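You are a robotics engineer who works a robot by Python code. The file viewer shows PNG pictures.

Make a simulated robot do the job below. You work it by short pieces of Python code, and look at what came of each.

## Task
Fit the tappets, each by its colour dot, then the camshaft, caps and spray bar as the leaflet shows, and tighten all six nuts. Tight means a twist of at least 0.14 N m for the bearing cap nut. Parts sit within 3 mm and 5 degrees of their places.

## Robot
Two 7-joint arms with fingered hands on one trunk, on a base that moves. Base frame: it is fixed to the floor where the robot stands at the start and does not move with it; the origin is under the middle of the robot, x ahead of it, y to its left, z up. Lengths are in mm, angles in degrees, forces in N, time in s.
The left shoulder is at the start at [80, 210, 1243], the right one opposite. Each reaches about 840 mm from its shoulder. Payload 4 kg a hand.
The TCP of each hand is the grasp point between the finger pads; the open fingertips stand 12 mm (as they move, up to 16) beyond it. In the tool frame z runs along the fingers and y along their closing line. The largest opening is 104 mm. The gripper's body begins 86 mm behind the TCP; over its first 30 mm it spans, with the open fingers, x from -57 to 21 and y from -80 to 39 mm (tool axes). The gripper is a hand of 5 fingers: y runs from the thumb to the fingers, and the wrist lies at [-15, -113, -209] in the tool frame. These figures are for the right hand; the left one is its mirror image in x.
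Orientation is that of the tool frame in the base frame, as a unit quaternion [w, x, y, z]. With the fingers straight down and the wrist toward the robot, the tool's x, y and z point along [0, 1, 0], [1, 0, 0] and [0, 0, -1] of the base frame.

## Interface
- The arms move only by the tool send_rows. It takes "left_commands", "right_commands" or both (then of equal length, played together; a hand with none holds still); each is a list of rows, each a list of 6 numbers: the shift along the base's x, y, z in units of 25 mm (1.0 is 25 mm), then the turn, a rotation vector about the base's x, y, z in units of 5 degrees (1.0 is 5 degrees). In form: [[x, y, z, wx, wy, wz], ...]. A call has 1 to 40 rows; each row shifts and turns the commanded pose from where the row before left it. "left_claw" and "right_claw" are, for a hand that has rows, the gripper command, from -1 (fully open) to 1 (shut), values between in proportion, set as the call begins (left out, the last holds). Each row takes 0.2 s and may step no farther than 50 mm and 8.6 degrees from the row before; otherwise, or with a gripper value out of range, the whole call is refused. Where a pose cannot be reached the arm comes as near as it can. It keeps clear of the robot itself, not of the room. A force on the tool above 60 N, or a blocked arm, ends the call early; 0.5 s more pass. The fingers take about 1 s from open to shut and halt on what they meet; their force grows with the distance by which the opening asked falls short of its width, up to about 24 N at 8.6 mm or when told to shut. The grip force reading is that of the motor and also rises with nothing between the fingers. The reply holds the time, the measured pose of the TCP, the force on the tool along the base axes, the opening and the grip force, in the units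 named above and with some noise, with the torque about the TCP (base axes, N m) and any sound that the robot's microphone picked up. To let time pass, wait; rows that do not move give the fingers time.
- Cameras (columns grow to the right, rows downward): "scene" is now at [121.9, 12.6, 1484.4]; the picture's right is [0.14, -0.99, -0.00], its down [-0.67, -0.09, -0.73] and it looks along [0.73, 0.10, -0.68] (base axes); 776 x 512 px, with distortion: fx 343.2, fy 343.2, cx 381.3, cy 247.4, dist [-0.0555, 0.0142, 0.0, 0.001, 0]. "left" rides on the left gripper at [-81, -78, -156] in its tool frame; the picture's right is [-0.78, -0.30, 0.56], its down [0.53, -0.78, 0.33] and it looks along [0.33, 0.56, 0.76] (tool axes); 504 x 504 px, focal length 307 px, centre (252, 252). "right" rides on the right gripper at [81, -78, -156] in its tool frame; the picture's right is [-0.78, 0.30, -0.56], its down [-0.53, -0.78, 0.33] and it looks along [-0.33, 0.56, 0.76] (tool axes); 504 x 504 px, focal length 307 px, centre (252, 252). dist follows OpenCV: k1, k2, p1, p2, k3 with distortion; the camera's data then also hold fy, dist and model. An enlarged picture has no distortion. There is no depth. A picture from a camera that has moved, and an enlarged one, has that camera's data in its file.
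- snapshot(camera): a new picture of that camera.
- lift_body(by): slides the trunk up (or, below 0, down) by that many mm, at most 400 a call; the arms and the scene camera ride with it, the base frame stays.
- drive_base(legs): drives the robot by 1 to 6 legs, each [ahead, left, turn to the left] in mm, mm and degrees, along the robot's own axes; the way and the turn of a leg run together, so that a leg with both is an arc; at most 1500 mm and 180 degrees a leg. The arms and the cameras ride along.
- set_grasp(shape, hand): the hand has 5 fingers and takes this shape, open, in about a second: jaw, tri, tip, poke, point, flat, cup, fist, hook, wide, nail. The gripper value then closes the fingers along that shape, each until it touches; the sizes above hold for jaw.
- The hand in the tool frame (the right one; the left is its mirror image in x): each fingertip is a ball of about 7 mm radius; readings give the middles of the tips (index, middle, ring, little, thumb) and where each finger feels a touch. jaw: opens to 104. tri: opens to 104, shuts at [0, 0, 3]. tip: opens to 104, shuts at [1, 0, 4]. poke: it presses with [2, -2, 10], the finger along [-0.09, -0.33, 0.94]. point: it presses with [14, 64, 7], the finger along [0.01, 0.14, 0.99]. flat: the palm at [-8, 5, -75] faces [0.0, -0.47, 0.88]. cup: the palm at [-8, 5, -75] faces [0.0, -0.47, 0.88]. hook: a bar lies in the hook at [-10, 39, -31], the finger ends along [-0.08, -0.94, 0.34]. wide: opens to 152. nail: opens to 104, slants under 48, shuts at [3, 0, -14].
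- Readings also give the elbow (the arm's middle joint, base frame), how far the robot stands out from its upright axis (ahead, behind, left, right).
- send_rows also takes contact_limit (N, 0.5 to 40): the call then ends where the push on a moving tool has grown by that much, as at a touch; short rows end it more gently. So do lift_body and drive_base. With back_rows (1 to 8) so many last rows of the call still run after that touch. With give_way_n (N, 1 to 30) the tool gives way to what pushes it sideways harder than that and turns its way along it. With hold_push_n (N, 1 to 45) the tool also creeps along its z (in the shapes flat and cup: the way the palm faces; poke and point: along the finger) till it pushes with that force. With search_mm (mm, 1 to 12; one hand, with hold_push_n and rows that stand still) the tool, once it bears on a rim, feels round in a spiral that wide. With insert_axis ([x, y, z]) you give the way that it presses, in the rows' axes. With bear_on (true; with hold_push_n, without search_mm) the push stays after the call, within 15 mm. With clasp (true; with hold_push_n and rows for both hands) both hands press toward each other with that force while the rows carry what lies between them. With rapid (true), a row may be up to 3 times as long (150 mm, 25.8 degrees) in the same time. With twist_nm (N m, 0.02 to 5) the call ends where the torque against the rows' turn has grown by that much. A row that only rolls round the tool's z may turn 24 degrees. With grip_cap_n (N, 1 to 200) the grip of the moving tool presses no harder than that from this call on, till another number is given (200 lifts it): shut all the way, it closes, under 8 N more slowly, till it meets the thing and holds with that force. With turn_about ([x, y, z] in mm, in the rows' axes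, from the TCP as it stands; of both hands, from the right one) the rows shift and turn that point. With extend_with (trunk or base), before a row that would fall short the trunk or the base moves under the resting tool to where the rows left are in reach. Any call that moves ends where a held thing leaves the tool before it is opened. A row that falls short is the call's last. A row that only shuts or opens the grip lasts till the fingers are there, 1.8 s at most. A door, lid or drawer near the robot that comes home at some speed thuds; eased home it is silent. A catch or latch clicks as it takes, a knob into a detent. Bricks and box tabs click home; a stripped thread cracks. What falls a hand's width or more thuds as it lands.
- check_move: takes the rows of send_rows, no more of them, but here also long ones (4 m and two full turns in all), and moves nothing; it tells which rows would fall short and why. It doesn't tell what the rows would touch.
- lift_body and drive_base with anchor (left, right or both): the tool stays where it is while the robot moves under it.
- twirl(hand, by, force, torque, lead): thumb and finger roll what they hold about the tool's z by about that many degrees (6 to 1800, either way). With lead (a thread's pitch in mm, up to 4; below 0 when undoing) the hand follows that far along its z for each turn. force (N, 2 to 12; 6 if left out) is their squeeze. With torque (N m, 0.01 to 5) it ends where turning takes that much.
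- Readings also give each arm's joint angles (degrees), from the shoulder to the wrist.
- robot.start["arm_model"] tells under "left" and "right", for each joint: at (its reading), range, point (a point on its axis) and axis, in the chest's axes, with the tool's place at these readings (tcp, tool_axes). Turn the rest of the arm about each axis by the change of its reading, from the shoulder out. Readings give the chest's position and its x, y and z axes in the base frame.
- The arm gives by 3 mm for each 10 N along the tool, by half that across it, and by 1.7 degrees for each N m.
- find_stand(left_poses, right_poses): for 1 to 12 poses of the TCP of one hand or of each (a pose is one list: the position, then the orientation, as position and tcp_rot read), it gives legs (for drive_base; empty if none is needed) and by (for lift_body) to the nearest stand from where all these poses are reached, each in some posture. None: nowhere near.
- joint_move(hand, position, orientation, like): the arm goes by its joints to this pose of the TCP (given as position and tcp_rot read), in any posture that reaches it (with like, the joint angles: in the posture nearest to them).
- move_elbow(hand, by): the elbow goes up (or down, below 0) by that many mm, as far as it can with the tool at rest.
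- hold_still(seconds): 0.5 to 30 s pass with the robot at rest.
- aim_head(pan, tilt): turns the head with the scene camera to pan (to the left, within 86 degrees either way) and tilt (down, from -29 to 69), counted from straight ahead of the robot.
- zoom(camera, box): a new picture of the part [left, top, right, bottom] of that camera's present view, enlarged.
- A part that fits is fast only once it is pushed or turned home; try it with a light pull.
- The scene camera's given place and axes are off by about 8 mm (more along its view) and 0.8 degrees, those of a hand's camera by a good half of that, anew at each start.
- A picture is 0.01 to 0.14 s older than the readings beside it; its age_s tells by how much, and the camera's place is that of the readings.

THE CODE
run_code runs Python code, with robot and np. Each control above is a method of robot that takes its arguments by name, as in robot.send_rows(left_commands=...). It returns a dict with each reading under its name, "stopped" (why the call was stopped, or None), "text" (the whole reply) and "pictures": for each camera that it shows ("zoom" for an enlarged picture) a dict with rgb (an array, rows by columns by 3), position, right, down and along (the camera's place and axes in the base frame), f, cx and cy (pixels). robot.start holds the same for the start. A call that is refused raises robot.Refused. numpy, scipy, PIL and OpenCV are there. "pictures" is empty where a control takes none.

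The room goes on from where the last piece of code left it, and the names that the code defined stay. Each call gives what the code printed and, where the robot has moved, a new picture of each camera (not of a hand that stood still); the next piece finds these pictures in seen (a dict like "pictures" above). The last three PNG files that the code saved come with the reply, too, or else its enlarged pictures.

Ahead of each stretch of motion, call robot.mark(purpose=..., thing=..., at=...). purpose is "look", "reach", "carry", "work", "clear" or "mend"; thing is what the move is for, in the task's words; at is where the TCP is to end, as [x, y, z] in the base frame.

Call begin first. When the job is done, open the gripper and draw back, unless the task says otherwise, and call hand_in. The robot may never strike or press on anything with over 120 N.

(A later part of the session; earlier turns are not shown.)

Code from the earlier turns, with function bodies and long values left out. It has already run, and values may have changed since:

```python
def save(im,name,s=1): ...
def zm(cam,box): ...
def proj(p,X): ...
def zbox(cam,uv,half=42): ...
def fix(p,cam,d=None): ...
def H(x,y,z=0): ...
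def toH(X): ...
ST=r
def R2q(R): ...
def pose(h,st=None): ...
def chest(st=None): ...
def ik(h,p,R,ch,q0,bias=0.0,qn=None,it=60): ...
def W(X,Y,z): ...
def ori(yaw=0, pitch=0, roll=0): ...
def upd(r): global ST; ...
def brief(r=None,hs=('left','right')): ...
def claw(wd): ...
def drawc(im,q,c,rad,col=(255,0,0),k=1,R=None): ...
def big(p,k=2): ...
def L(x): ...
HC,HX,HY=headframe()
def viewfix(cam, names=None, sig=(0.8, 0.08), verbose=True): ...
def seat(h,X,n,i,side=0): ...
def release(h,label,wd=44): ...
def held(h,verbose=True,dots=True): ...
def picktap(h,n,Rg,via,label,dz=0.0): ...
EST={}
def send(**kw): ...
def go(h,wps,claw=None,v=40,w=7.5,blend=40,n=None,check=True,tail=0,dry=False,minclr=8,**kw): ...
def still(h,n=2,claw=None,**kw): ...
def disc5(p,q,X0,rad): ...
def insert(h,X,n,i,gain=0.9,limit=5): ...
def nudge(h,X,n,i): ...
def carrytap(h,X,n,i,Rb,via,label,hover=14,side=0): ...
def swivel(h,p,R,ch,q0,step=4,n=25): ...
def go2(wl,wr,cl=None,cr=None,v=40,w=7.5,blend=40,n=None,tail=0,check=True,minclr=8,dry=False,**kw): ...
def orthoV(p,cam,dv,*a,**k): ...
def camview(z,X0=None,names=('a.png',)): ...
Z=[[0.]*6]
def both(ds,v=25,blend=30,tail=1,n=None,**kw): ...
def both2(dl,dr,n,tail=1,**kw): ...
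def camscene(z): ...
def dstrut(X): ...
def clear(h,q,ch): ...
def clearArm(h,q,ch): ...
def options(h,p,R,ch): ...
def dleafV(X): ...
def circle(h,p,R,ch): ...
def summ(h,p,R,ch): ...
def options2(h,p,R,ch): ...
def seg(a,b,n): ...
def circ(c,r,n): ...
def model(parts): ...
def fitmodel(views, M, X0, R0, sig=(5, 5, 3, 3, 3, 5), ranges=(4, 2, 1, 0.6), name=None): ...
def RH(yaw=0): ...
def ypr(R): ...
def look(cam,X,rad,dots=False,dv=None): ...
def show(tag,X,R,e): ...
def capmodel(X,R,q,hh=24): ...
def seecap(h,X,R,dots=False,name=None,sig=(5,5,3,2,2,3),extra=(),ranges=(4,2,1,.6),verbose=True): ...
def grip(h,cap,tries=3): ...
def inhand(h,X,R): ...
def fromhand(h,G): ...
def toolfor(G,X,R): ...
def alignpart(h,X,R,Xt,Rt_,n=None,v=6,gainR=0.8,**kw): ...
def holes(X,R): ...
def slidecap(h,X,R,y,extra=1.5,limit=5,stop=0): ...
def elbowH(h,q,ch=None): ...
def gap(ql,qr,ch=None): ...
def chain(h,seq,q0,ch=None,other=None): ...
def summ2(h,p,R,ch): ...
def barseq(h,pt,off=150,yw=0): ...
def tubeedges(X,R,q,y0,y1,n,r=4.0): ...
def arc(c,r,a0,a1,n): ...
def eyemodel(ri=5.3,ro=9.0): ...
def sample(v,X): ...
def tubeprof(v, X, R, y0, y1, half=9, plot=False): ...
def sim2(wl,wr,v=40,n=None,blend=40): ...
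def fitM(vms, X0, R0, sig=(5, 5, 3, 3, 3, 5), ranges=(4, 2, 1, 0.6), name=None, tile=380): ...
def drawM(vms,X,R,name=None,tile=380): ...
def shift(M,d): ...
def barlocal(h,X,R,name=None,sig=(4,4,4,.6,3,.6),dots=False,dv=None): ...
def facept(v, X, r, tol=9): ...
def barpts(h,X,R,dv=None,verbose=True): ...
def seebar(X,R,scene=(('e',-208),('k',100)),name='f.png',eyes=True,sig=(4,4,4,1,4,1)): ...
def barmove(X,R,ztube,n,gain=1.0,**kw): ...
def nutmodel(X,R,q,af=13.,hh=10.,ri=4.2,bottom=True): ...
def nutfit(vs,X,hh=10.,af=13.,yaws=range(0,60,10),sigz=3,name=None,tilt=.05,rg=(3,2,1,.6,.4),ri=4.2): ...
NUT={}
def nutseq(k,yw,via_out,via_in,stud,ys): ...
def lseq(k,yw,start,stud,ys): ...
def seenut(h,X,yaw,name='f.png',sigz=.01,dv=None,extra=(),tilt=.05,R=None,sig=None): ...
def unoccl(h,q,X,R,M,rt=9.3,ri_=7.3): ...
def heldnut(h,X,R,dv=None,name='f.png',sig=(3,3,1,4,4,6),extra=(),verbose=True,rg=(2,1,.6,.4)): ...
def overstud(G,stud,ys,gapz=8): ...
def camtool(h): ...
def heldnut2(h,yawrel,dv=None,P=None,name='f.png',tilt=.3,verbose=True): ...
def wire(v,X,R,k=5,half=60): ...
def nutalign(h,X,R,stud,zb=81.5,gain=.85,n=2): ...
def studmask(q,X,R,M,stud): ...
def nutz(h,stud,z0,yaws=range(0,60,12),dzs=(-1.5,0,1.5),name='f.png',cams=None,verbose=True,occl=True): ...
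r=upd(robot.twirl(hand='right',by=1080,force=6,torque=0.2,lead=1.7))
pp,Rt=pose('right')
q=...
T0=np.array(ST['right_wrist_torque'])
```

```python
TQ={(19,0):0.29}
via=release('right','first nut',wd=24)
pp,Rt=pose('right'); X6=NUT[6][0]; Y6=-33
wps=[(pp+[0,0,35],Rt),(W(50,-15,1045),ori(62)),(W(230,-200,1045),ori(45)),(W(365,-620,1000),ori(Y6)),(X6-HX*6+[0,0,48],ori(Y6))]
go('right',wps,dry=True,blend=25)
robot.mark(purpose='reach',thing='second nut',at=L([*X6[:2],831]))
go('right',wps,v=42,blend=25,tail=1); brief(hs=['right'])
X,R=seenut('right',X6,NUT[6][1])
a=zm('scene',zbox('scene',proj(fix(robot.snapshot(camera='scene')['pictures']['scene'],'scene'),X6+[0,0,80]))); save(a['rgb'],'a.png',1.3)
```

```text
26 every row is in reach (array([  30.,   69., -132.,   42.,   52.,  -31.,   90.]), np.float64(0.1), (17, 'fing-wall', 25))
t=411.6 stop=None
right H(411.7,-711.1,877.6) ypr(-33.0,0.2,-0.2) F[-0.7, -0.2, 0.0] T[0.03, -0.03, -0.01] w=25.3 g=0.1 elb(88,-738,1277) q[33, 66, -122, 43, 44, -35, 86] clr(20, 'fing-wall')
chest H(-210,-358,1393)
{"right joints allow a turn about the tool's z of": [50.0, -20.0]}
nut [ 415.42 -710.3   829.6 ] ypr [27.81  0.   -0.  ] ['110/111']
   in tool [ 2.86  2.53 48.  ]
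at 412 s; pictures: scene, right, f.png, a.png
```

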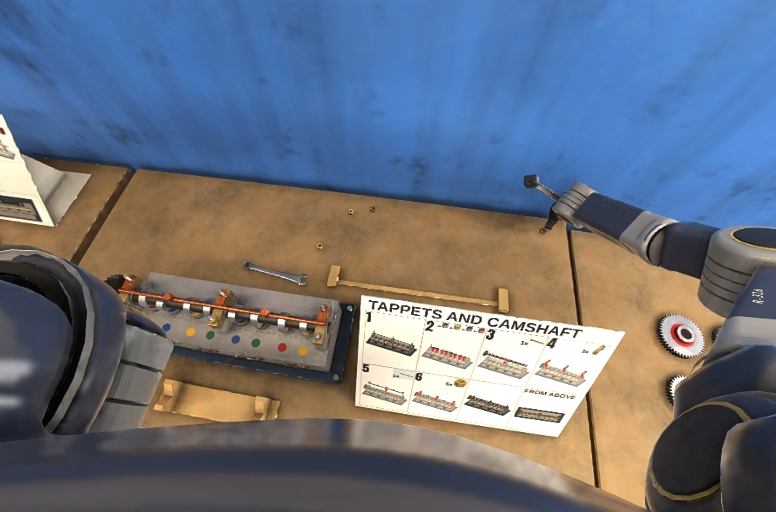

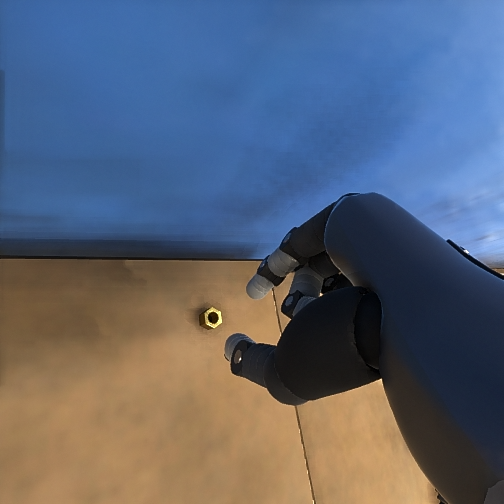

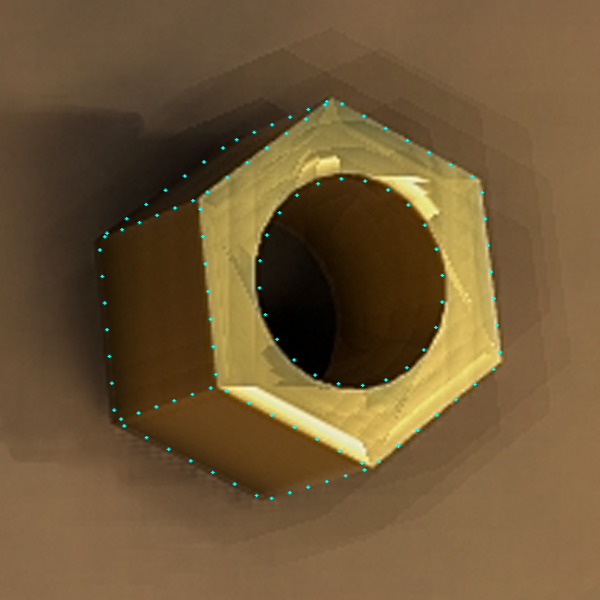

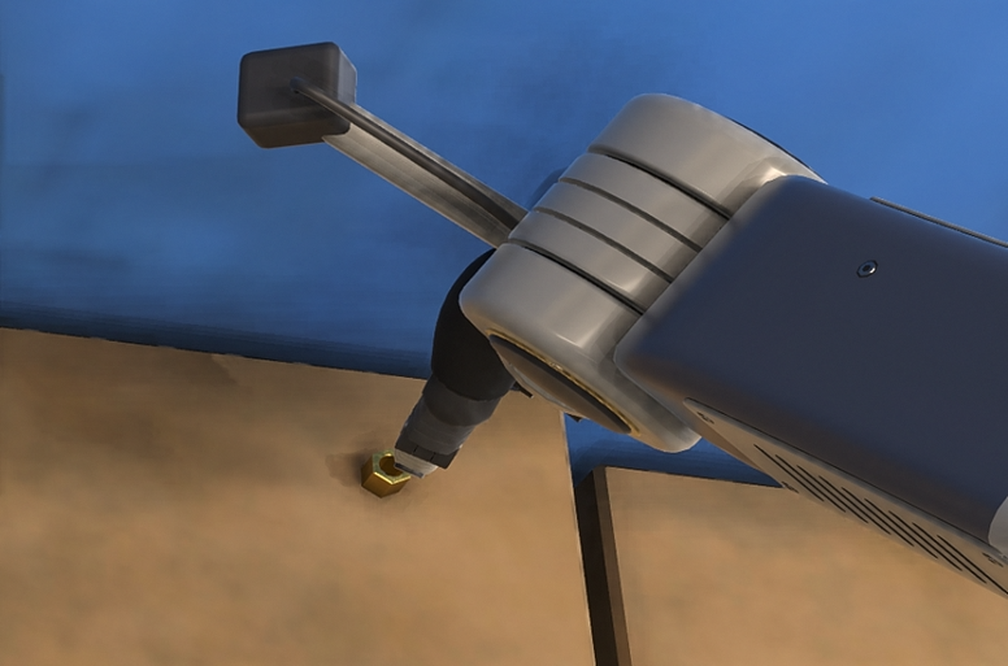

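```python
def picknut(h,X,R,yaw,wd=24,close=True):
    Rg=ori(yaw); sx=1 if h=='right' else -1
    tg=X-Rg.apply([0.4*sx,-0.3,0]); tg[2]=819.6+9.5
    go(h,[(tg+[0,0,10],Rg),(tg,Rg)],claw=claw(wd),v=8,blend=4,contact_limit=2.5)
    brief(hs=[h]); print(ST[h+'_fingertips'])
    X,R=seenut(h,X,ypr(R)[0],name='a.png')
    v=look(h,X,15); off=pose(h)[1].inv().apply(X-v[1]['position'])+camtool(h); print('   by the camera',off.round(2))
    return X,R,off
def pinch(h,X,R):
    send(**{h+'_commands':[[0,0,-0.5/25,0,0,0]]+Z,h+'_claw':1},grip_cap_n=7.5); brief(hs=[h]); print(ST[h+'_fingertips'])
    return heldnut2(h,0)
X,R,off=picknut('right',X,R,ypr(R)[0]-60)
if abs(off[0]-.3)<1.3 and abs(off[1])<2.5 and off[2]<3.5: X,R=pinch('right',X,R)
```

```text
t=414.4 stop=stopped in row 8 (right hand): the force on the tool changed by as much as was asked; the commanded pose now lies on the row's line, as far along as the tool got
right H(416.4,-711.8,832.9) ypr(-32.1,-0.4,0.1) F[-1.1, -0.1, 1.0] T[0.0, -0.04, -0.01] w=25.3 g=0.1 elb(89,-705,1242) q[26, 58, -118, 27, 48, -27, 78] clr(14, 'fing-wall')
chest H(-210,-358,1393)
{'right_touch': [[2.2, 20.4, 12.0], None, None, None, None], "right joints allow a turn about the tool's z of": [30.0, -10.0], 'stopped in row 8 (right hand)': "the force on the tool changed by as much as was asked; the commanded pose now lies on the row's line, as far along as the tool got"}
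[[0.0, 19.1, 4.1], [-8.7, -4.1, -47.3], [-25.2, -6.8, -55.4], [-36.1, -9.0, -62.1], [0.0, -20.1, 3.3]]
nut [ 418.27 -711.08  829.6 ] ypr [28.13  0.   -0.  ] ['110/111']
   in tool [1.59 1.27 3.29]
   by the camera [0.44 0.65 1.14]
t=416.1 stop=None
right H(416.2,-711.3,832.8) ypr(-32.1,-0.4,0.1) F[0.2, -0.1, 0.7] T[0.04, 0.01, 0.01] w=10.8 g=7.7 elb(89,-705,1242) q[26, 58, -118, 27, 48, -27, 79] clr(14, 'fing-wall')
chest H(-210,-358,1393)
{'right_touch': [[0.7, 8.5, 5.2], None, None, None, [0.3, -6.7, 3.5]], "right joints allow a turn about the tool's z of": [30.0, -10.0]}
[[0.7, 11.3, 4.3], [-8.0, -4.7, -54.1], [-25.1, -6.8, -61.8], [-36.4, -8.4, -67.0], [-0.4, -11.4, 2.6]]
nut [ 417.75 -710.64  829.08] ypr [-30.69   1.39  -0.65] ['55/56']
   off the pinch [-0.27  0.87 -0.54] bottom [ 417.48 -710.61  -85.92]
at 416 s; pictures: scene, right, a.png, f.png
```

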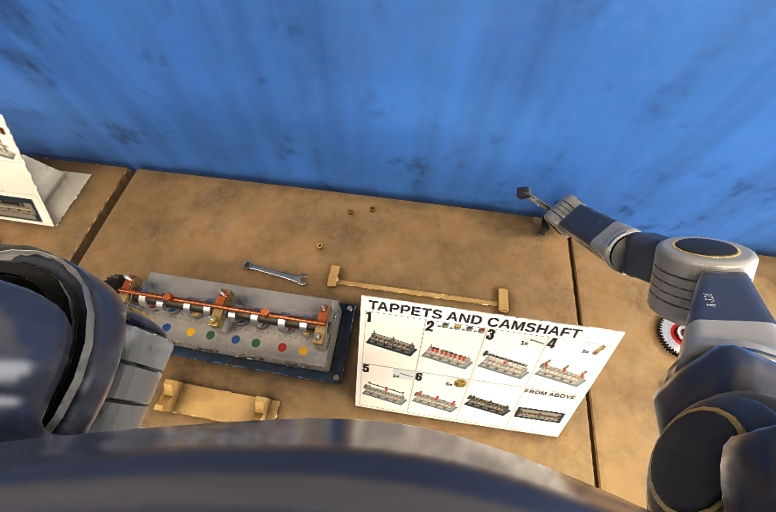

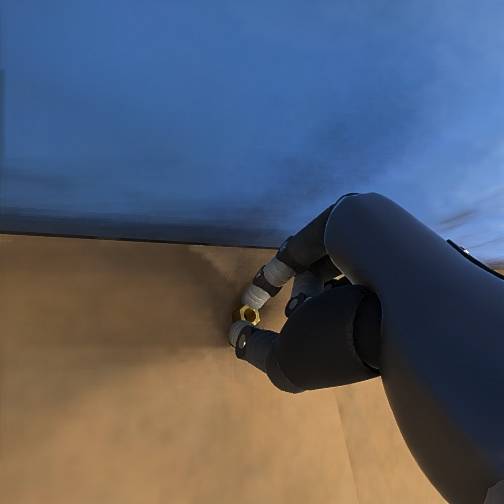

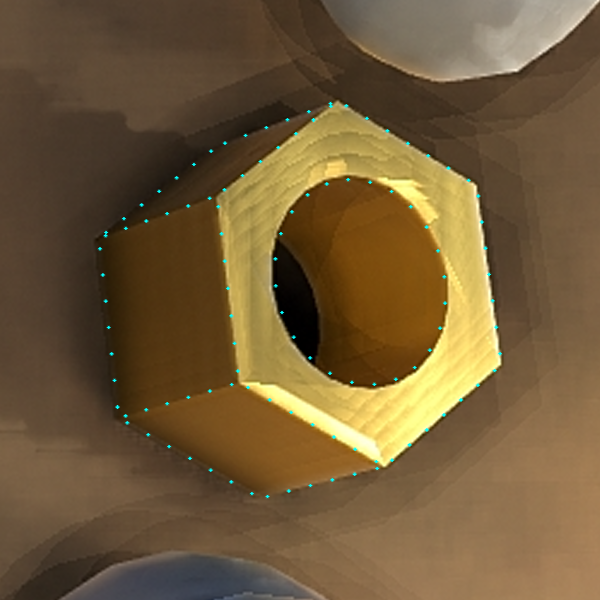

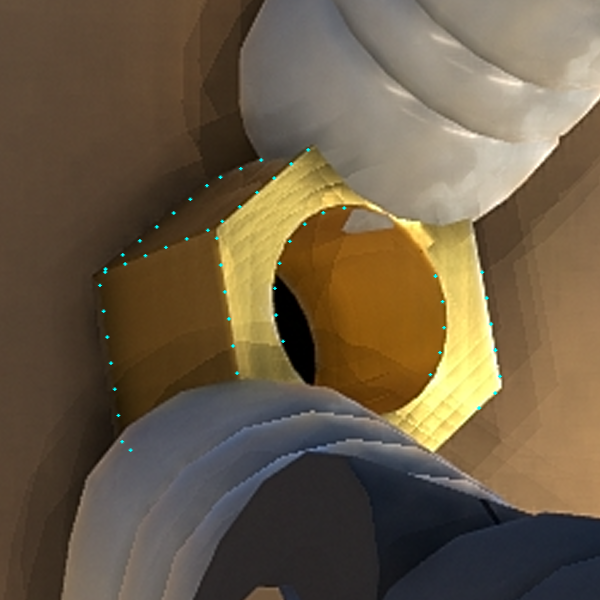

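```python
def carrynut(h,stud,ys,via,label,gapz=7,v=42):
    sx=1 if h=='right' else -1; Rs=ori(ys); tp=H(*stud,79.5+gapz+10)-Rs.apply([.3*sx,-.2,2.0]); pp,Rt=pose(h)
    wps=[(pp+[0,0,45],Rt)]+via+[(tp+[0,0,35],Rs),(tp,Rs)]
    go(h,wps,dry=True,blend=25,v=v)
    robot.mark(purpose='carry',thing=label,at=L(tp-[0,0,21]))
    r=go(h,wps,v=v,blend=25,tail=1); brief(hs=[h]); assert r['stopped'] is None and r[h+'_grip_width']>6
    dv=viewfix(h); return heldnut2(h,0,dv)
X,R=carrynut('right',(73,0),80,[(W(350,-560,1010),ori(-25)),(W(230,-170,1045),ori(55))],'second nut to the rear stud of the middle cap')
```

```text
25 every row is in reach (array([ -42.,   76., -108.,   49.,   77.,  -32.,   22.]), np.float64(0.1), (12, 'fing-wall', 0))
t=422.5 stop=None
right H(70.3,2.0,1001.7) ypr(80.2,0.2,0.1) F[0.4, 0.5, 0.5] T[0.03, 0.0, 0.0] w=9.2 g=7.4 elb(96,-394,1326) q[-42, 76, -107, 49, 76, -32, 22] clr(60, 'palm-studs')
chest H(-210,-357,1393)
{'right_touch': [[0.1, 6.6, 3.7], None, None, None, [0.3, -5.5, 4.0]], "right joints allow a turn about the tool's z of": [80.0, 0.0]}
right view [ 0.87 -0.1   0.12 -0.09  0.15  0.22] ['d1', 'd2', 'd3', 'd4', 'd5', 'd6']
nut [ 72.48   3.02 998.71] ypr [83.28 -0.17  0.12] ['49/49']
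   off the pinch [-0.63  0.35 -0.49] bottom [72.46  3.05 83.7 ]
at 423 s; pictures: scene, right, f.png
```

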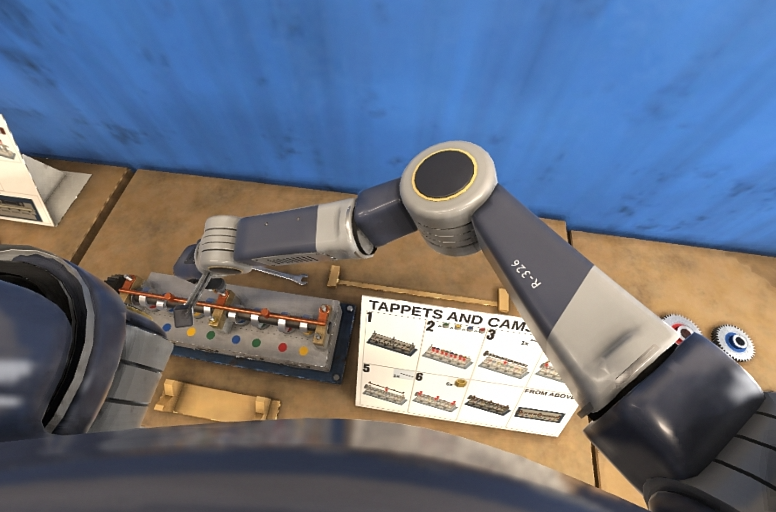

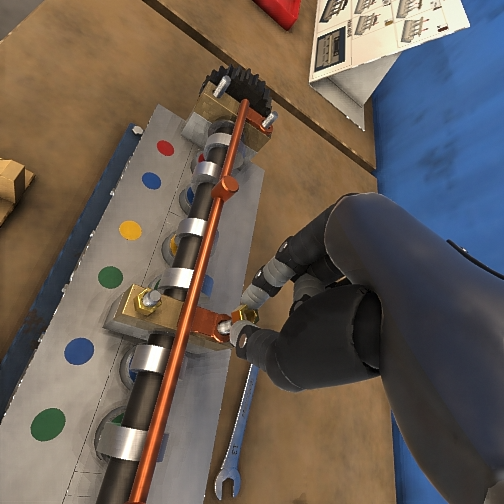

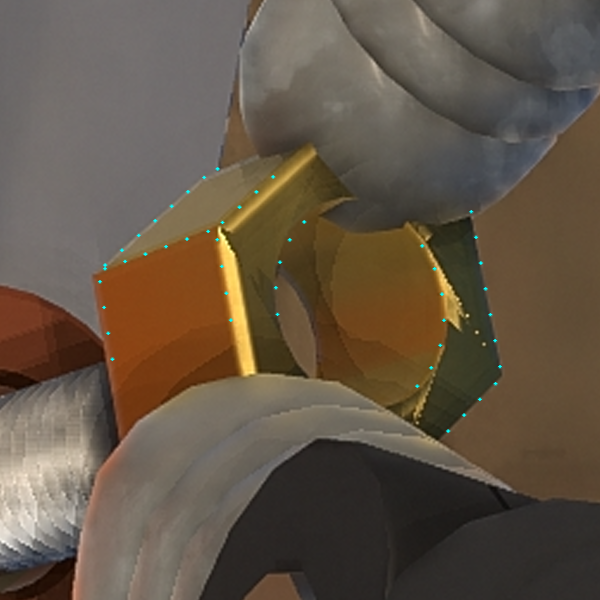

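```python
def studcheck(h,stud,dv,name='b.png',X=None,R=None):
    p,q=look(h,H(*stud,76),24,dv=dv); im=big(p,1.6); z0=60 if stud[0]<40 else 64
    for zz in (z0,z0+5,z0+10,79.5): drawc(im,q,H(*stud,zz),4 if zz<79 else 3,(0,255,255),1.6)
    if stud[0]>40: drawc(im,q,H(*stud,64),9,(0,255,255),1.6)
    save(im,name)
nutalign('right',X,R,(73,0),zb=81.8)
dv=viewfix('right'); X,R=heldnut2('right',2,dv); studcheck('right',(73,0),dv)
v=look('right',H(19,0,79.5),14,dv=dv); Xs,_,e=fitM([(*v,circ((0,0,0),3.0,24))],H(19,0,79.5),RH(0),sig=(3,3,.01,.01,.01,.01),ranges=(1.2,.8,.5,.3)); print('front stud top',toH(Xs).round(2),e)
```

```text
t=423.4 stop=None
right H(73.5,-0.9,1000.6) ypr(80.3,0.2,0.1) F[0.3, -0.2, -0.3] T[0.01, -0.01, -0.01] w=9.2 g=7.6 elb(100,-395,1323) q[-42, 76, -108, 49, 76, -32, 22] clr(59, 'palm-studs')
chest H(-210,-357,1393)
{'right_touch': [[0.6, 6.9, 4.1], None, None, None, [0.5, -5.4, 3.4]], "right joints allow a turn about the tool's z of": [80.0, 0.0]}
right view [ 0.11 -0.76  0.93  0.06  0.01 -0.02] ['d1', 'd2', 'd3', 'd4', 'd5', 'd6']
nut [ 72.67   0.24 997.3 ] ypr [82.89  0.66 -0.02] ['55/55']
   off the pinch [-0.5   0.69 -0.58] bottom [72.66  0.12 82.29]
front stud top [18.9  -0.06 79.5 ] ['24/24']
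at 423 s; pictures: scene, f.png, b.png
```

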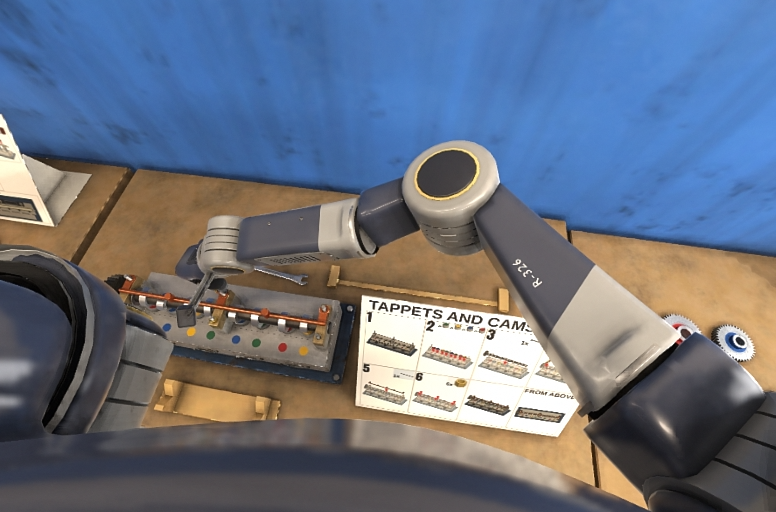

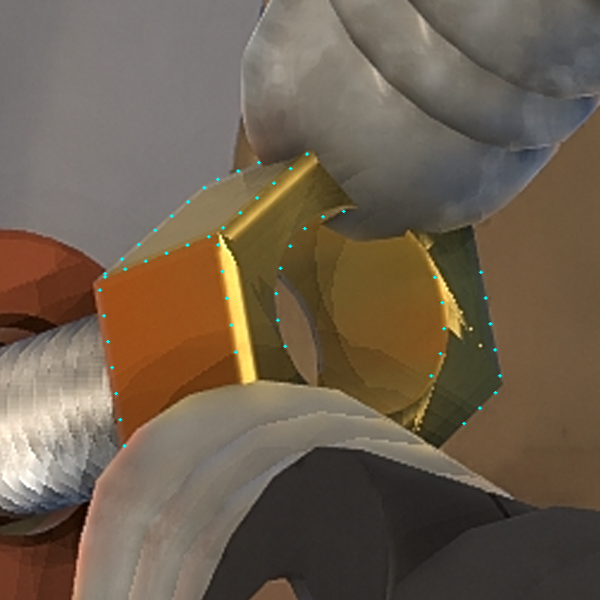

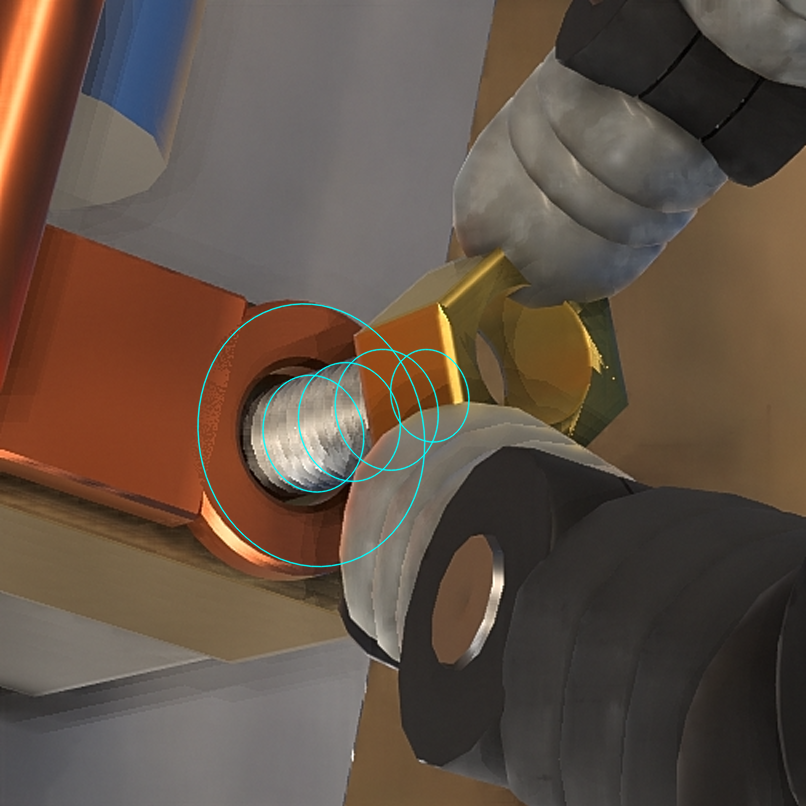

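```python
def setnut(h,X,R,stud):
    B=X+R.apply([0,0,-10]); d=(H(*stud,0)-B)*0.6; d[2]=0
    depth=toH(B)[2]-(63.5 if stud[0]<40 else 67.5)
    zs=[1.5,1.5,2,2.5]; rest=depth-sum(zs)-2; k=max(1,int(np.ceil(rest/3))); zs+=[rest/k]*k+[1.2]*4
    rows=[[0,0,-z_/25,0,0,0] for z_ in zs]; rows[0][:2]=L(d/25)[:2]
    send(**{h+'_commands':rows},contact_limit=2.5); brief(hs=[h])
    dv=viewfix(h,verbose=False); Xn,Rn=heldnut2(h,2,dv,name=None)
    return nutz(h,stud,Xn[2]+0.5,yaws=(ypr(Rn)[0],),name='a.png')
X,R=setnut('right',X,R,(73,0))
```

```text
t=425.9 stop=stopped in row 10 (right hand): the force on the tool changed by as much as was asked; the commanded pose now lies on the row's line, as far along as the tool got
right H(73.4,-2.2,985.1) ypr(80.3,0.2,0.1) F[2.0, 0.7, 1.6] T[-0.04, -0.02, 0.01] w=9.2 g=7.8 elb(95,-392,1311) q[-42, 74, -107, 47, 75, -30, 21] clr(45, 'palm-studs')
chest H(-210,-357,1393)
{'right_touch': [[1.0, 7.1, 4.2], None, None, None, [-0.1, -5.8, 3.5]], "right joints allow a turn about the tool's z of": [0.0, 0.0], 'stopped in row 10 (right hand)': "the force on the tool changed by as much as was asked; the commanded pose now lies on the row's line, as far along as the tool got"}
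nut [ 73.06   0.04 982.93] ypr [80.57 -0.2   0.14] ['52/52']
   off the pinch [-0.37  0.82 -0.57] bottom [73.04  0.08 67.92]
nut top [72.98  0.   78.08] gap to seat 4.08 yaw 20.7 tilt [0. 0.] ['51/52']
at 426 s; pictures: scene, right, a.png
```

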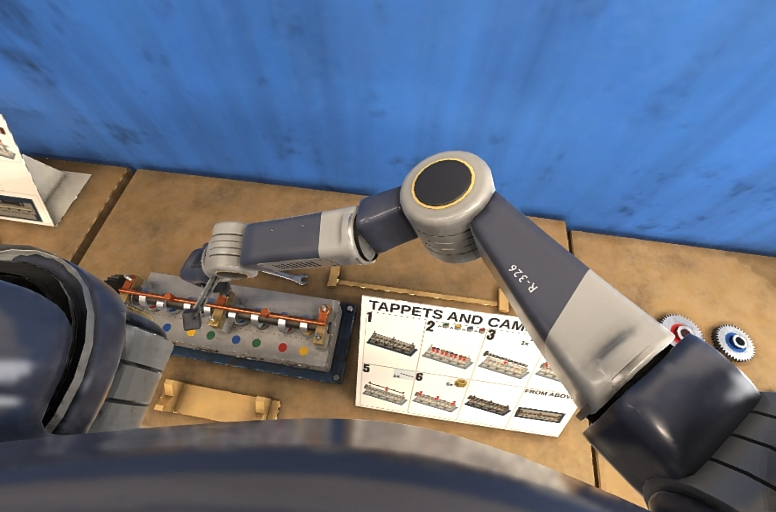

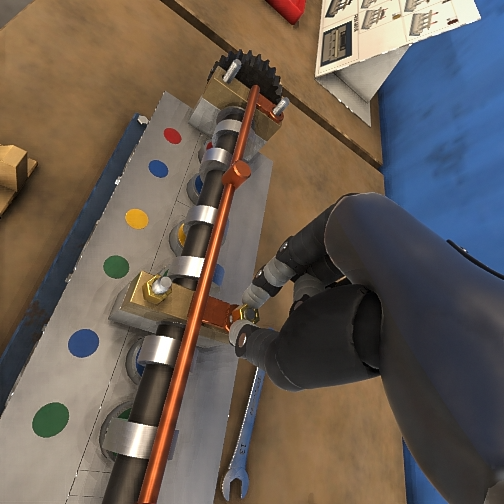

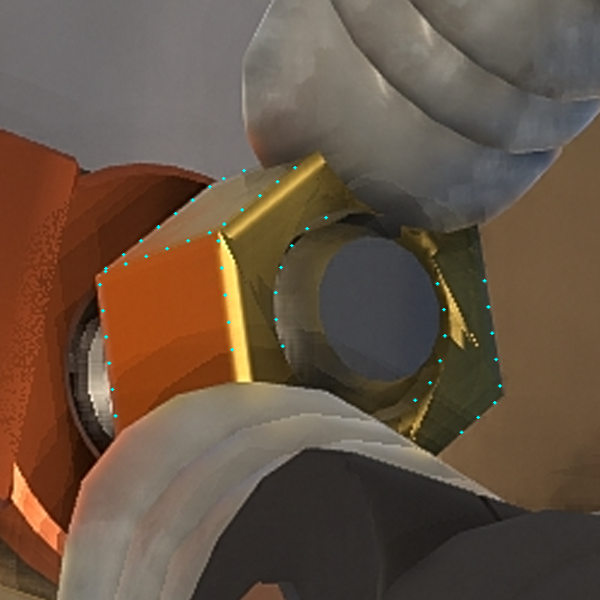

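```python
robot.mark(purpose='work',thing='second nut, run down and tighten',at=L(W(73,0,980.5)))
r=upd(robot.twirl(hand='right',by=1500,force=6,torque=0.2,lead=1.2)); EST.clear()
brief(hs=['right']); print(r['right_fingertips'])
X,R=nutz('right',(73,0),979.3)
```

```text
t=483.7 stop=the wrist has no room to roll
right H(72.7,-1.7,980.7) ypr(80.3,0.2,0.1) F[0.4, -1.2, 0.4] T[0.01, 0.0, -0.01] w=12.6 g=9.1 elb(95,-392,1311) q[-42, 73, -107, 47, 75, -30, 20] clr(40, 'palm-studs')
chest H(-210,-358,1393)
{'left_mean force': [0.03, 0.09, 0.17], 'right_mean force': [0.49, -0.9, 0.15], 'right_touch': [[0.7, 7.8, 3.7], None, None, None, [0.7, -6.5, 2.6]], 'fingers rolled': 1281.0, 'strokes': 26}
[[0.6, 12.1, 4.1], [-8.8, -2.4, -59.3], [-25.2, -5.9, -65.9], [-37.3, -5.0, -71.4], [0.2, -11.6, 2.4]]
nut top [73.03 -0.03 73.08] gap to seat -0.91 yaw 24.4 tilt [-0.01  0.  ] ['44/45']
at 484 s; pictures: scene, right, f.png
```

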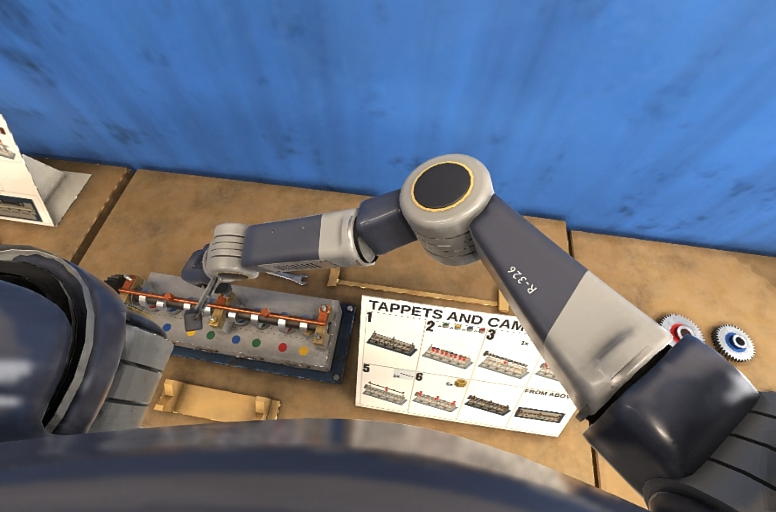

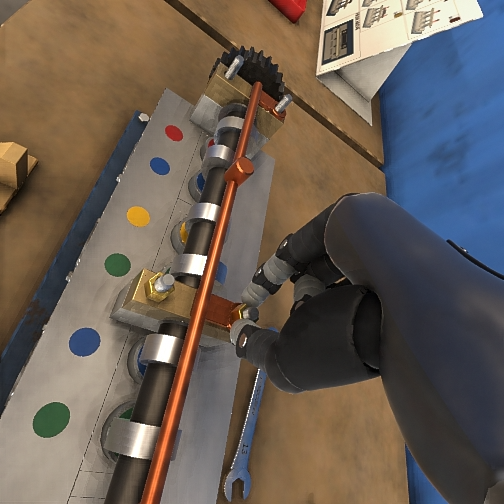

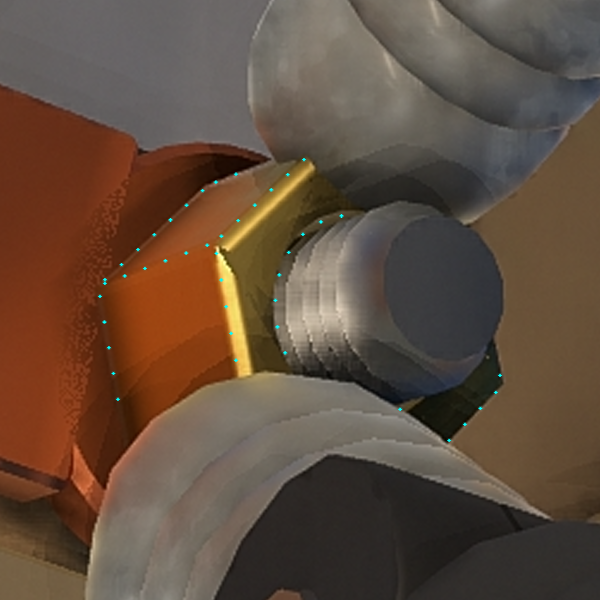

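```python
def intool(h,X):
    dv=viewfix(h,verbose=False); v=look(h,X,15,dv=dv); return pose(h)[1].inv().apply(X-v[1]['position'])+camtool(h)
def sounds(): return [l for l in ST['text'].split('\n') if any(w in l.lower() for w in ('sound','hear','crack','click','thud'))]
def tighten(h,stud,X,maxdeg=42,nm=0.23):
    o=intool(h,X); print('nut top in tool',o.round(2)); pp,Rt=pose(h)
    d=Rt.apply([o[0]-(.3 if h=='right' else -.3),o[1]+.2,0])*0.7; d[2]=-float(np.clip(o[2]-1.3,-1,1))*0.7
    grip(h,24); print('before',ST[h+'_wrist_torque'],ST[h+'_force'])
    n=int(maxdeg/2.5); rows=[[0,0,0,0,0,-2.5/5] for _ in range(n)]
    for i in range(3): rows[i][:3]=L(d/25/3)
    c=robot.check_move(**{h+'_commands':rows}); assert 'fall short' not in c['text'],c['text']
    send(**{h+'_commands':rows},twist_nm=nm); brief(hs=[h]); print(ST[h+'_fingertips'],sounds())
    return nutz(h,stud,X[2],dzs=(0,))
X,R=tighten('right',(73,0),X)
```

```text
nut top in tool [0.09 0.52 2.56]
grip 24.1 10.5 [[-2.7, 7.5, 8.1], None, None, None, [-0.3, -4.7, 2.6]]
before [0.15, 0.01, 0.08] [-0.7, -2.0, 6.3]
t=487.9 stop=None
right H(68.1,3.7,986.1) ypr(40.6,0.4,0.7) F[-3.5, 8.6, 4.6] T[0.07, 0.02, 0.11] w=6.2 g=24.0 elb(59,-355,1318) q[-53, 74, -109, 45, 50, -52, 82] clr(45, 'palm-studs')
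chest H(-211,-356,1396)
{'right_touch': [[-2.1, 5.2, 7.1], None, None, None, [-0.6, -4.0, 7.6]], "right joints allow a turn about the tool's z of": [40.0, -40.0]}
[[2.3, 5.0, 1.9], [-8.0, -2.0, -58.2], [-25.0, -4.4, -65.5], [-36.3, -4.8, -70.6], [3.7, -3.7, 0.5]] []
Traceback (most recent call last):
  File "code161", line 12, in tighten
    return nutz(h,stud,X[2],dzs=(0,))
  File "code151", line 16, in nutz
    X,R,e=fitM(vms,X,R,sig=(.12,.12,3,.1,.1,10),ranges=rr)
          ~~~~^^^^^^^^^^^^^^^^^^^^^^^^^^^^^^^^^^^^^^^^^^^^
  File "code123", line 8, in fitM
    Xw=tf(x,P); uv=proj(q,Xw); tv=proj(q,tf(x,P+0.1*Tn))-uv; tv/=np.linalg.norm(tv,axis=1)[:,None]; nv=tv[:,::-1]*[1,-1]
                   ~~~~^^^^^^
  File "code3", line 28, in proj
    return cv2.projectPoints(c,np.zeros(3),np.zeros(3),K,d)[0][:,0,:].squeeze()
           ~~~~~~~~~~~~~~~~~~~~~~~~~~~~~~~~~~~~~~~~~~~~~~~~~~~^^^^^^^
TypeError: 'NoneType' object is not subscriptable
at 488 s; pictures: scene, right, 1773_zoom.png, 1774_zoom.png, 1776_zoom.png
```

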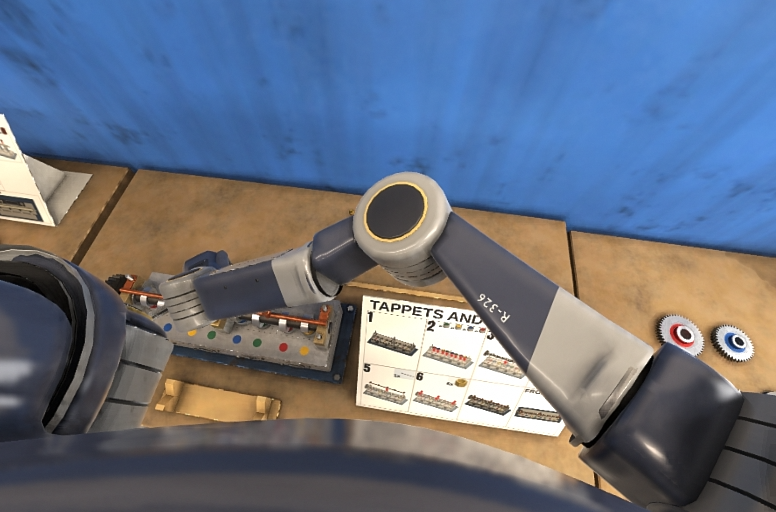

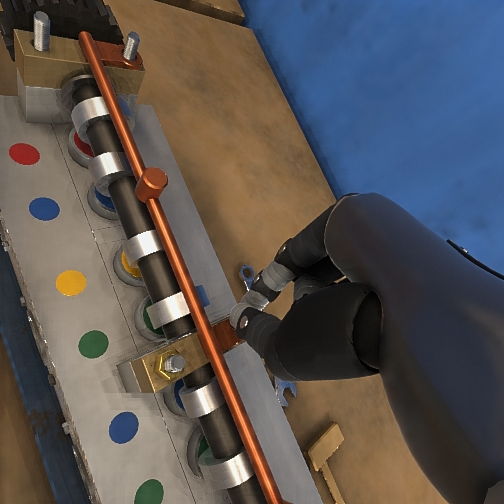

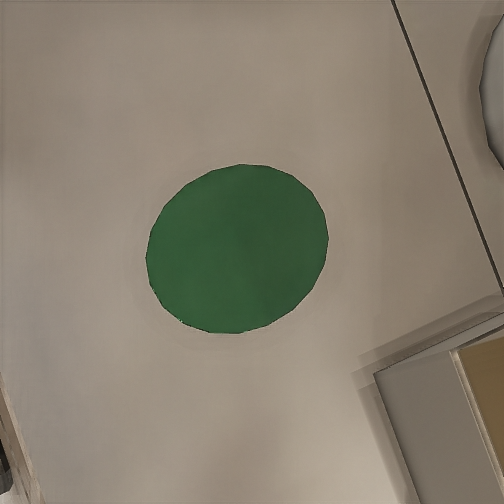

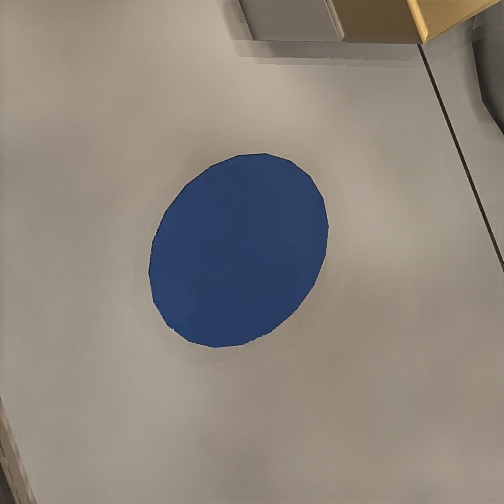

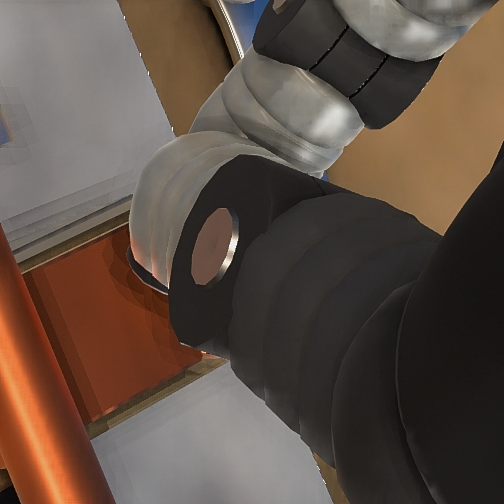

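```python
robot.mark(purpose='mend',thing='second nut, grip it again lower',at=L(W(73,0,979)))
still('right',n=2,claw=claw(24)); brief(hs=['right']); print(ST['right_fingertips'])
X,R=nutz('right',(73,0),978.1,dzs=(0,)); print(intool('right',X))
```

```text
t=490.6 stop=None
right H(67.3,5.5,986.8) ypr(40.9,0.3,0.9) F[-0.4, -0.8, -0.6] T[-0.04, 0.0, 0.0] w=24.2 g=0.1 elb(57,-351,1315) q[-53, 74, -108, 45, 50, -51, 82] clr(45, 'palm-studs')
chest H(-210,-358,1395)
{'left_mean force': [0.08, 0.12, 0.01], 'right_mean force': [0.06, 0.4, -0.38], "right joints allow a turn about the tool's z of": [40.0, -40.0]}
[[0.0, 19.4, 4.2], [-8.2, -4.4, -48.1], [-25.0, -6.7, -55.0], [-37.2, -8.2, -61.6], [0.9, -19.9, 3.6]]
nut top [73.   -0.03 73.27] gap to seat -0.72 yaw 16.1 tilt [-0.01  0.01] ['67/71']
[-8.66  0.47  6.34]
at 491 s; pictures: scene, right, f.png
```

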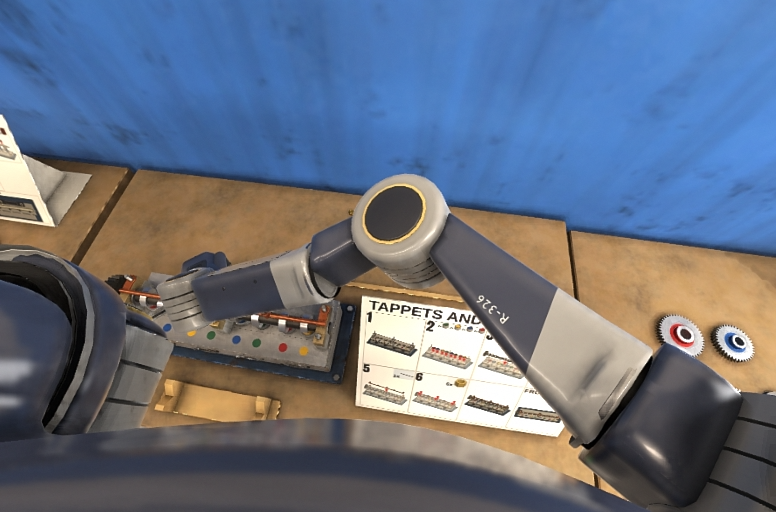

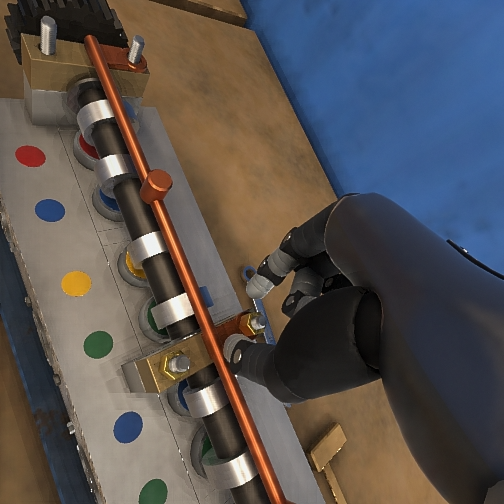

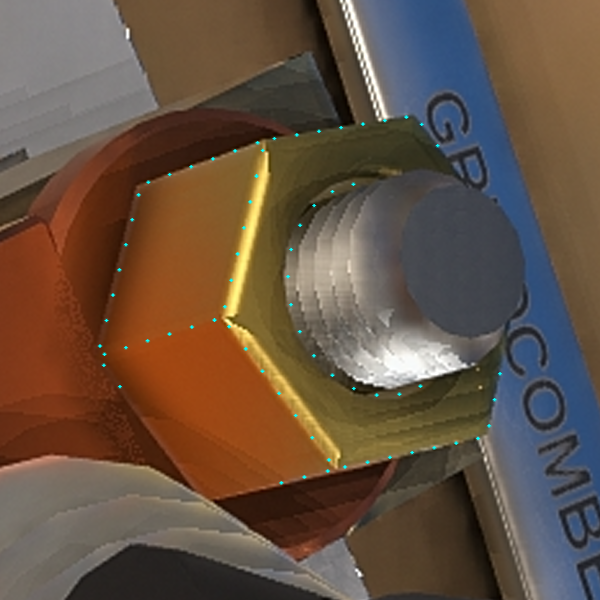

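```python
EST.clear()
o=intool('right',X); pp,Rt=pose('right'); Xs=pp+Rt.apply(o)   # the nut's top as the arm's readings place it
Rg=ori(77); tg=Xs-Rg.apply([.3,-.2,.6])
go('right',[(tg+[0,0,6],Rg),(tg,Rg)],v=6,w=7.5,blend=2,tail=1,check=False); brief(hs=['right'])
X,R=nutz('right',(73,0),978.2,dzs=(0,),yaws=(16,)); print(intool('right',X))
```

```text
t=492.5 stop=None
right H(79.2,-5.8,975.8) ypr(75.8,0.1,-0.8) F[-0.6, 0.5, -0.7] T[0.01, 0.0, 0.0] w=24.0 g=0.1 elb(92,-396,1314) q[-42, 72, -108, 47, 68, -31, 30] clr(36, 'palm-studs')
chest H(-209,-359,1397)
{"right joints allow a turn about the tool's z of": [70.0, 0.0]}
nut top [73.03 -0.09 73.15] gap to seat -0.84 yaw 16.3 tilt [-0.01 -0.01] ['93/93']
[ 9.03  4.04 -4.23]
at 493 s; pictures: scene, right, f.png
```

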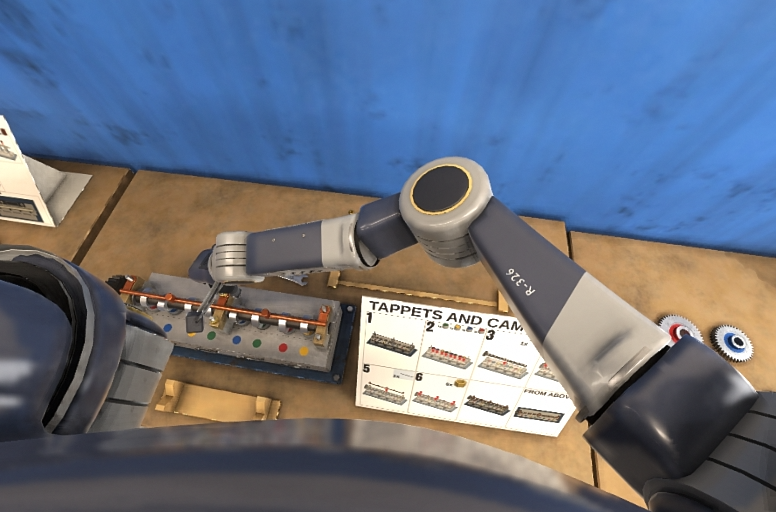

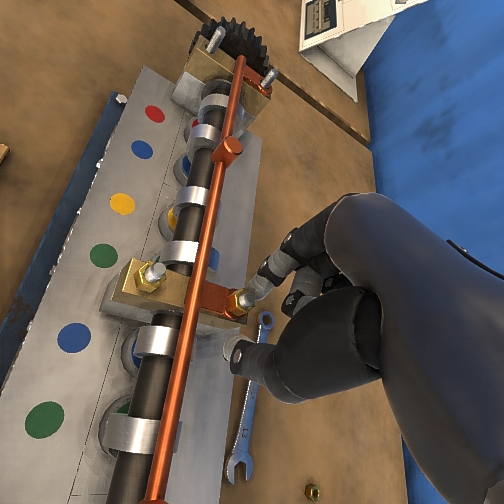

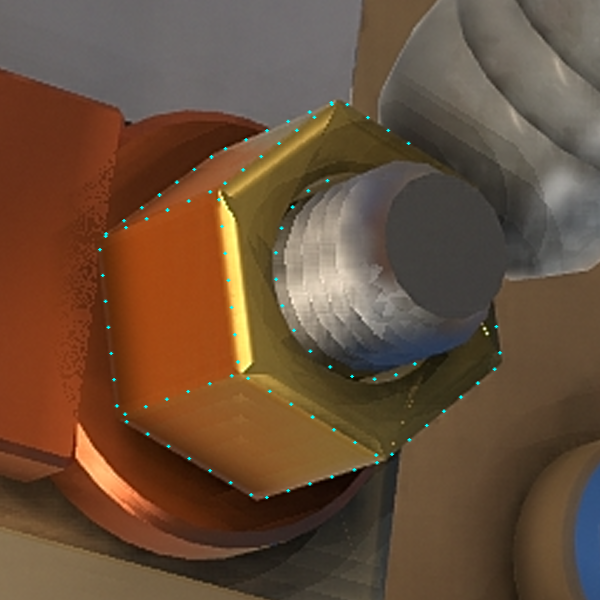

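```python
o=intool('right',X); pp,Rt=pose('right'); d=Rt.apply(o-[.3,-.2,.7]); print(d)
send(right_commands=[[*L(d*f/25),0,0,0] for f in (.35,.45,.2)]+Z); brief(hs=['right'])
X,R=nutz('right',(73,0),978.2,dzs=(0,),yaws=(16,)); print(intool('right',X))
q=np.array(ST['right_joint angles']); pp,Rt=pose('right')
for y_ in (70,60,50,40):
    q,e=ik('right',pp,ori(y_),chest(),q); print(y_,q.round(),gap(ST['left_joint angles'],q))
for n in (8,12,14): print(n*2.5,robot.check_move(right_commands=[[0,0,0,0,0,-.5]]*n)['text'][:260])
```

```text
[-7.16  6.63  4.81]
t=493.7 stop=None
right H(72.8,-0.5,980.2) ypr(75.7,0.1,-0.8) F[-0.1, 0.4, -0.1] T[-0.02, -0.02, 0.02] w=24.0 g=0.0 elb(91,-386,1315) q[-44, 73, -109, 47, 68, -31, 32] clr(40, 'palm-studs')
chest H(-209,-359,1398)
{"right joints allow a turn about the tool's z of": [70.0, 0.0]}
nut top [73.   -0.01 73.11] gap to seat -0.89 yaw 16.3 tilt [-0.01 -0.01] ['91/92']
[-1.1   0.54  0.96]
70 [ -45.   74. -109.   47.   64.  -33.   42.] (77, 'upper', 'cam')
60 [ -47.   74. -111.   47.   57.  -38.   59.] (62, 'elbow', 'cam')
50 [ -50.   74. -110.   46.   53.  -45.   72.] (47, 'elbow', 'cam')
40 [ -54.   74. -109.   43.   51.  -51.   81.] (36, 'elbow', 'cam')
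20.0 every row is in reach
right fingertips at the last pose, as now bent (base frame): [[911.0, 726.0, 976.0], [903.0, 703.0, 1028.0], [915.0, 691.0, 1035.0], [923.0, 683.0, 1042.0], [888.0, 695.0, 977.0]]
30.0 every row is in reach
right fingertips at the last pose, as now bent (base frame): [[914.0, 724.0, 976.0], [902.0, 703.0, 1028.0], [911.0, 688.0, 1035.0], [918.0, 680.0, 1042.0], [885.0, 697.0, 977.0]]
35.0 every row is in reach
right fingertips at the last pose, as now bent (base frame): [[915.0, 722.0, 976.0], [901.0, 702.0, 1028.0], [909.0, 687.0, 1035.0], [915.0, 678.0, 1042.0], [884.0, 698.0, 977.0]]
at 494 s; pictures: scene, right, f.png
```

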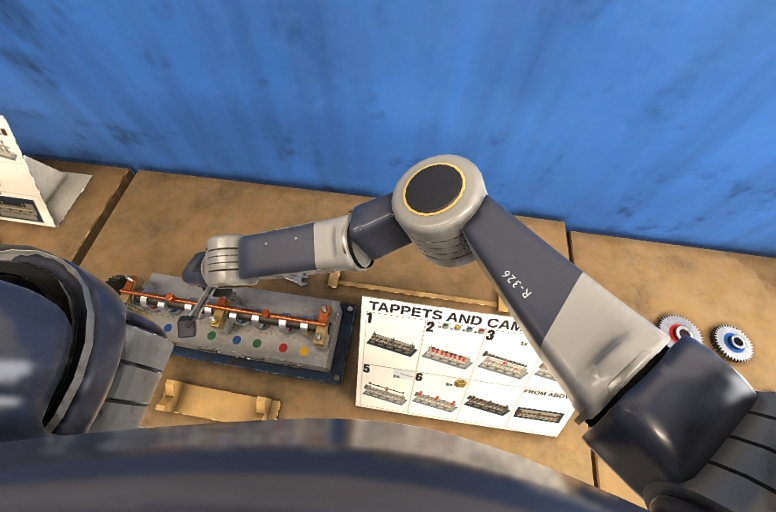

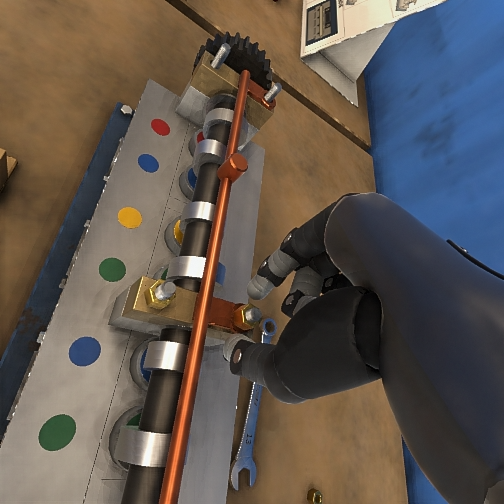

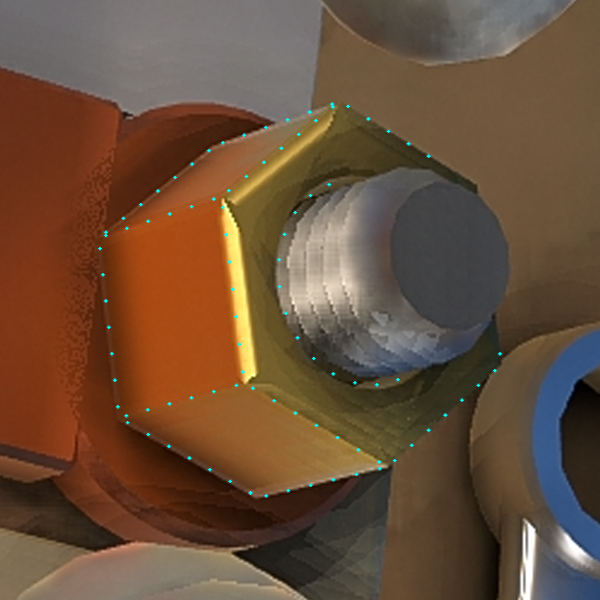

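```python
o=intool('right',X); pp,Rt=pose('right'); d=Rt.apply(o-[.2,.1,.5])*0.85; print(o,d)
send(right_commands=[[*L(d/25),0,0,0]]+Z,right_claw=1,grip_cap_n=22); brief(hs=['right']); print(ST['right_fingertips'])
print(intool('right',X))
```

```text
[-1.1   0.53  0.96] [ 1.17  0.02 -0.38]
t=494.6 stop=None
right H(72.8,-1.9,980.2) ypr(75.8,0.2,-0.8) F[0.5, 0.0, 0.7] T[-0.01, 0.01, 0.0] w=8.4 g=14.8 elb(91,-385,1314) q[-44, 73, -109, 47, 68, -31, 32] clr(40, 'palm-studs')
chest H(-209,-359,1398)
{'right_touch': [[1.0, 6.7, 4.0], None, None, None, [0.4, -6.0, 3.1]], "right joints allow a turn about the tool's z of": [70.0, 0.0]}
[[0.6, 13.2, 3.8], [-8.2, -4.4, -48.1], [-25.0, -6.7, -55.0], [-36.3, -7.9, -61.4], [0.6, -12.6, 3.7]]
[-0.85 -0.01  0.69]
at 495 s; pictures: scene, right, 1871_zoom.png, 1872_zoom.png, 1874_zoom.png
```

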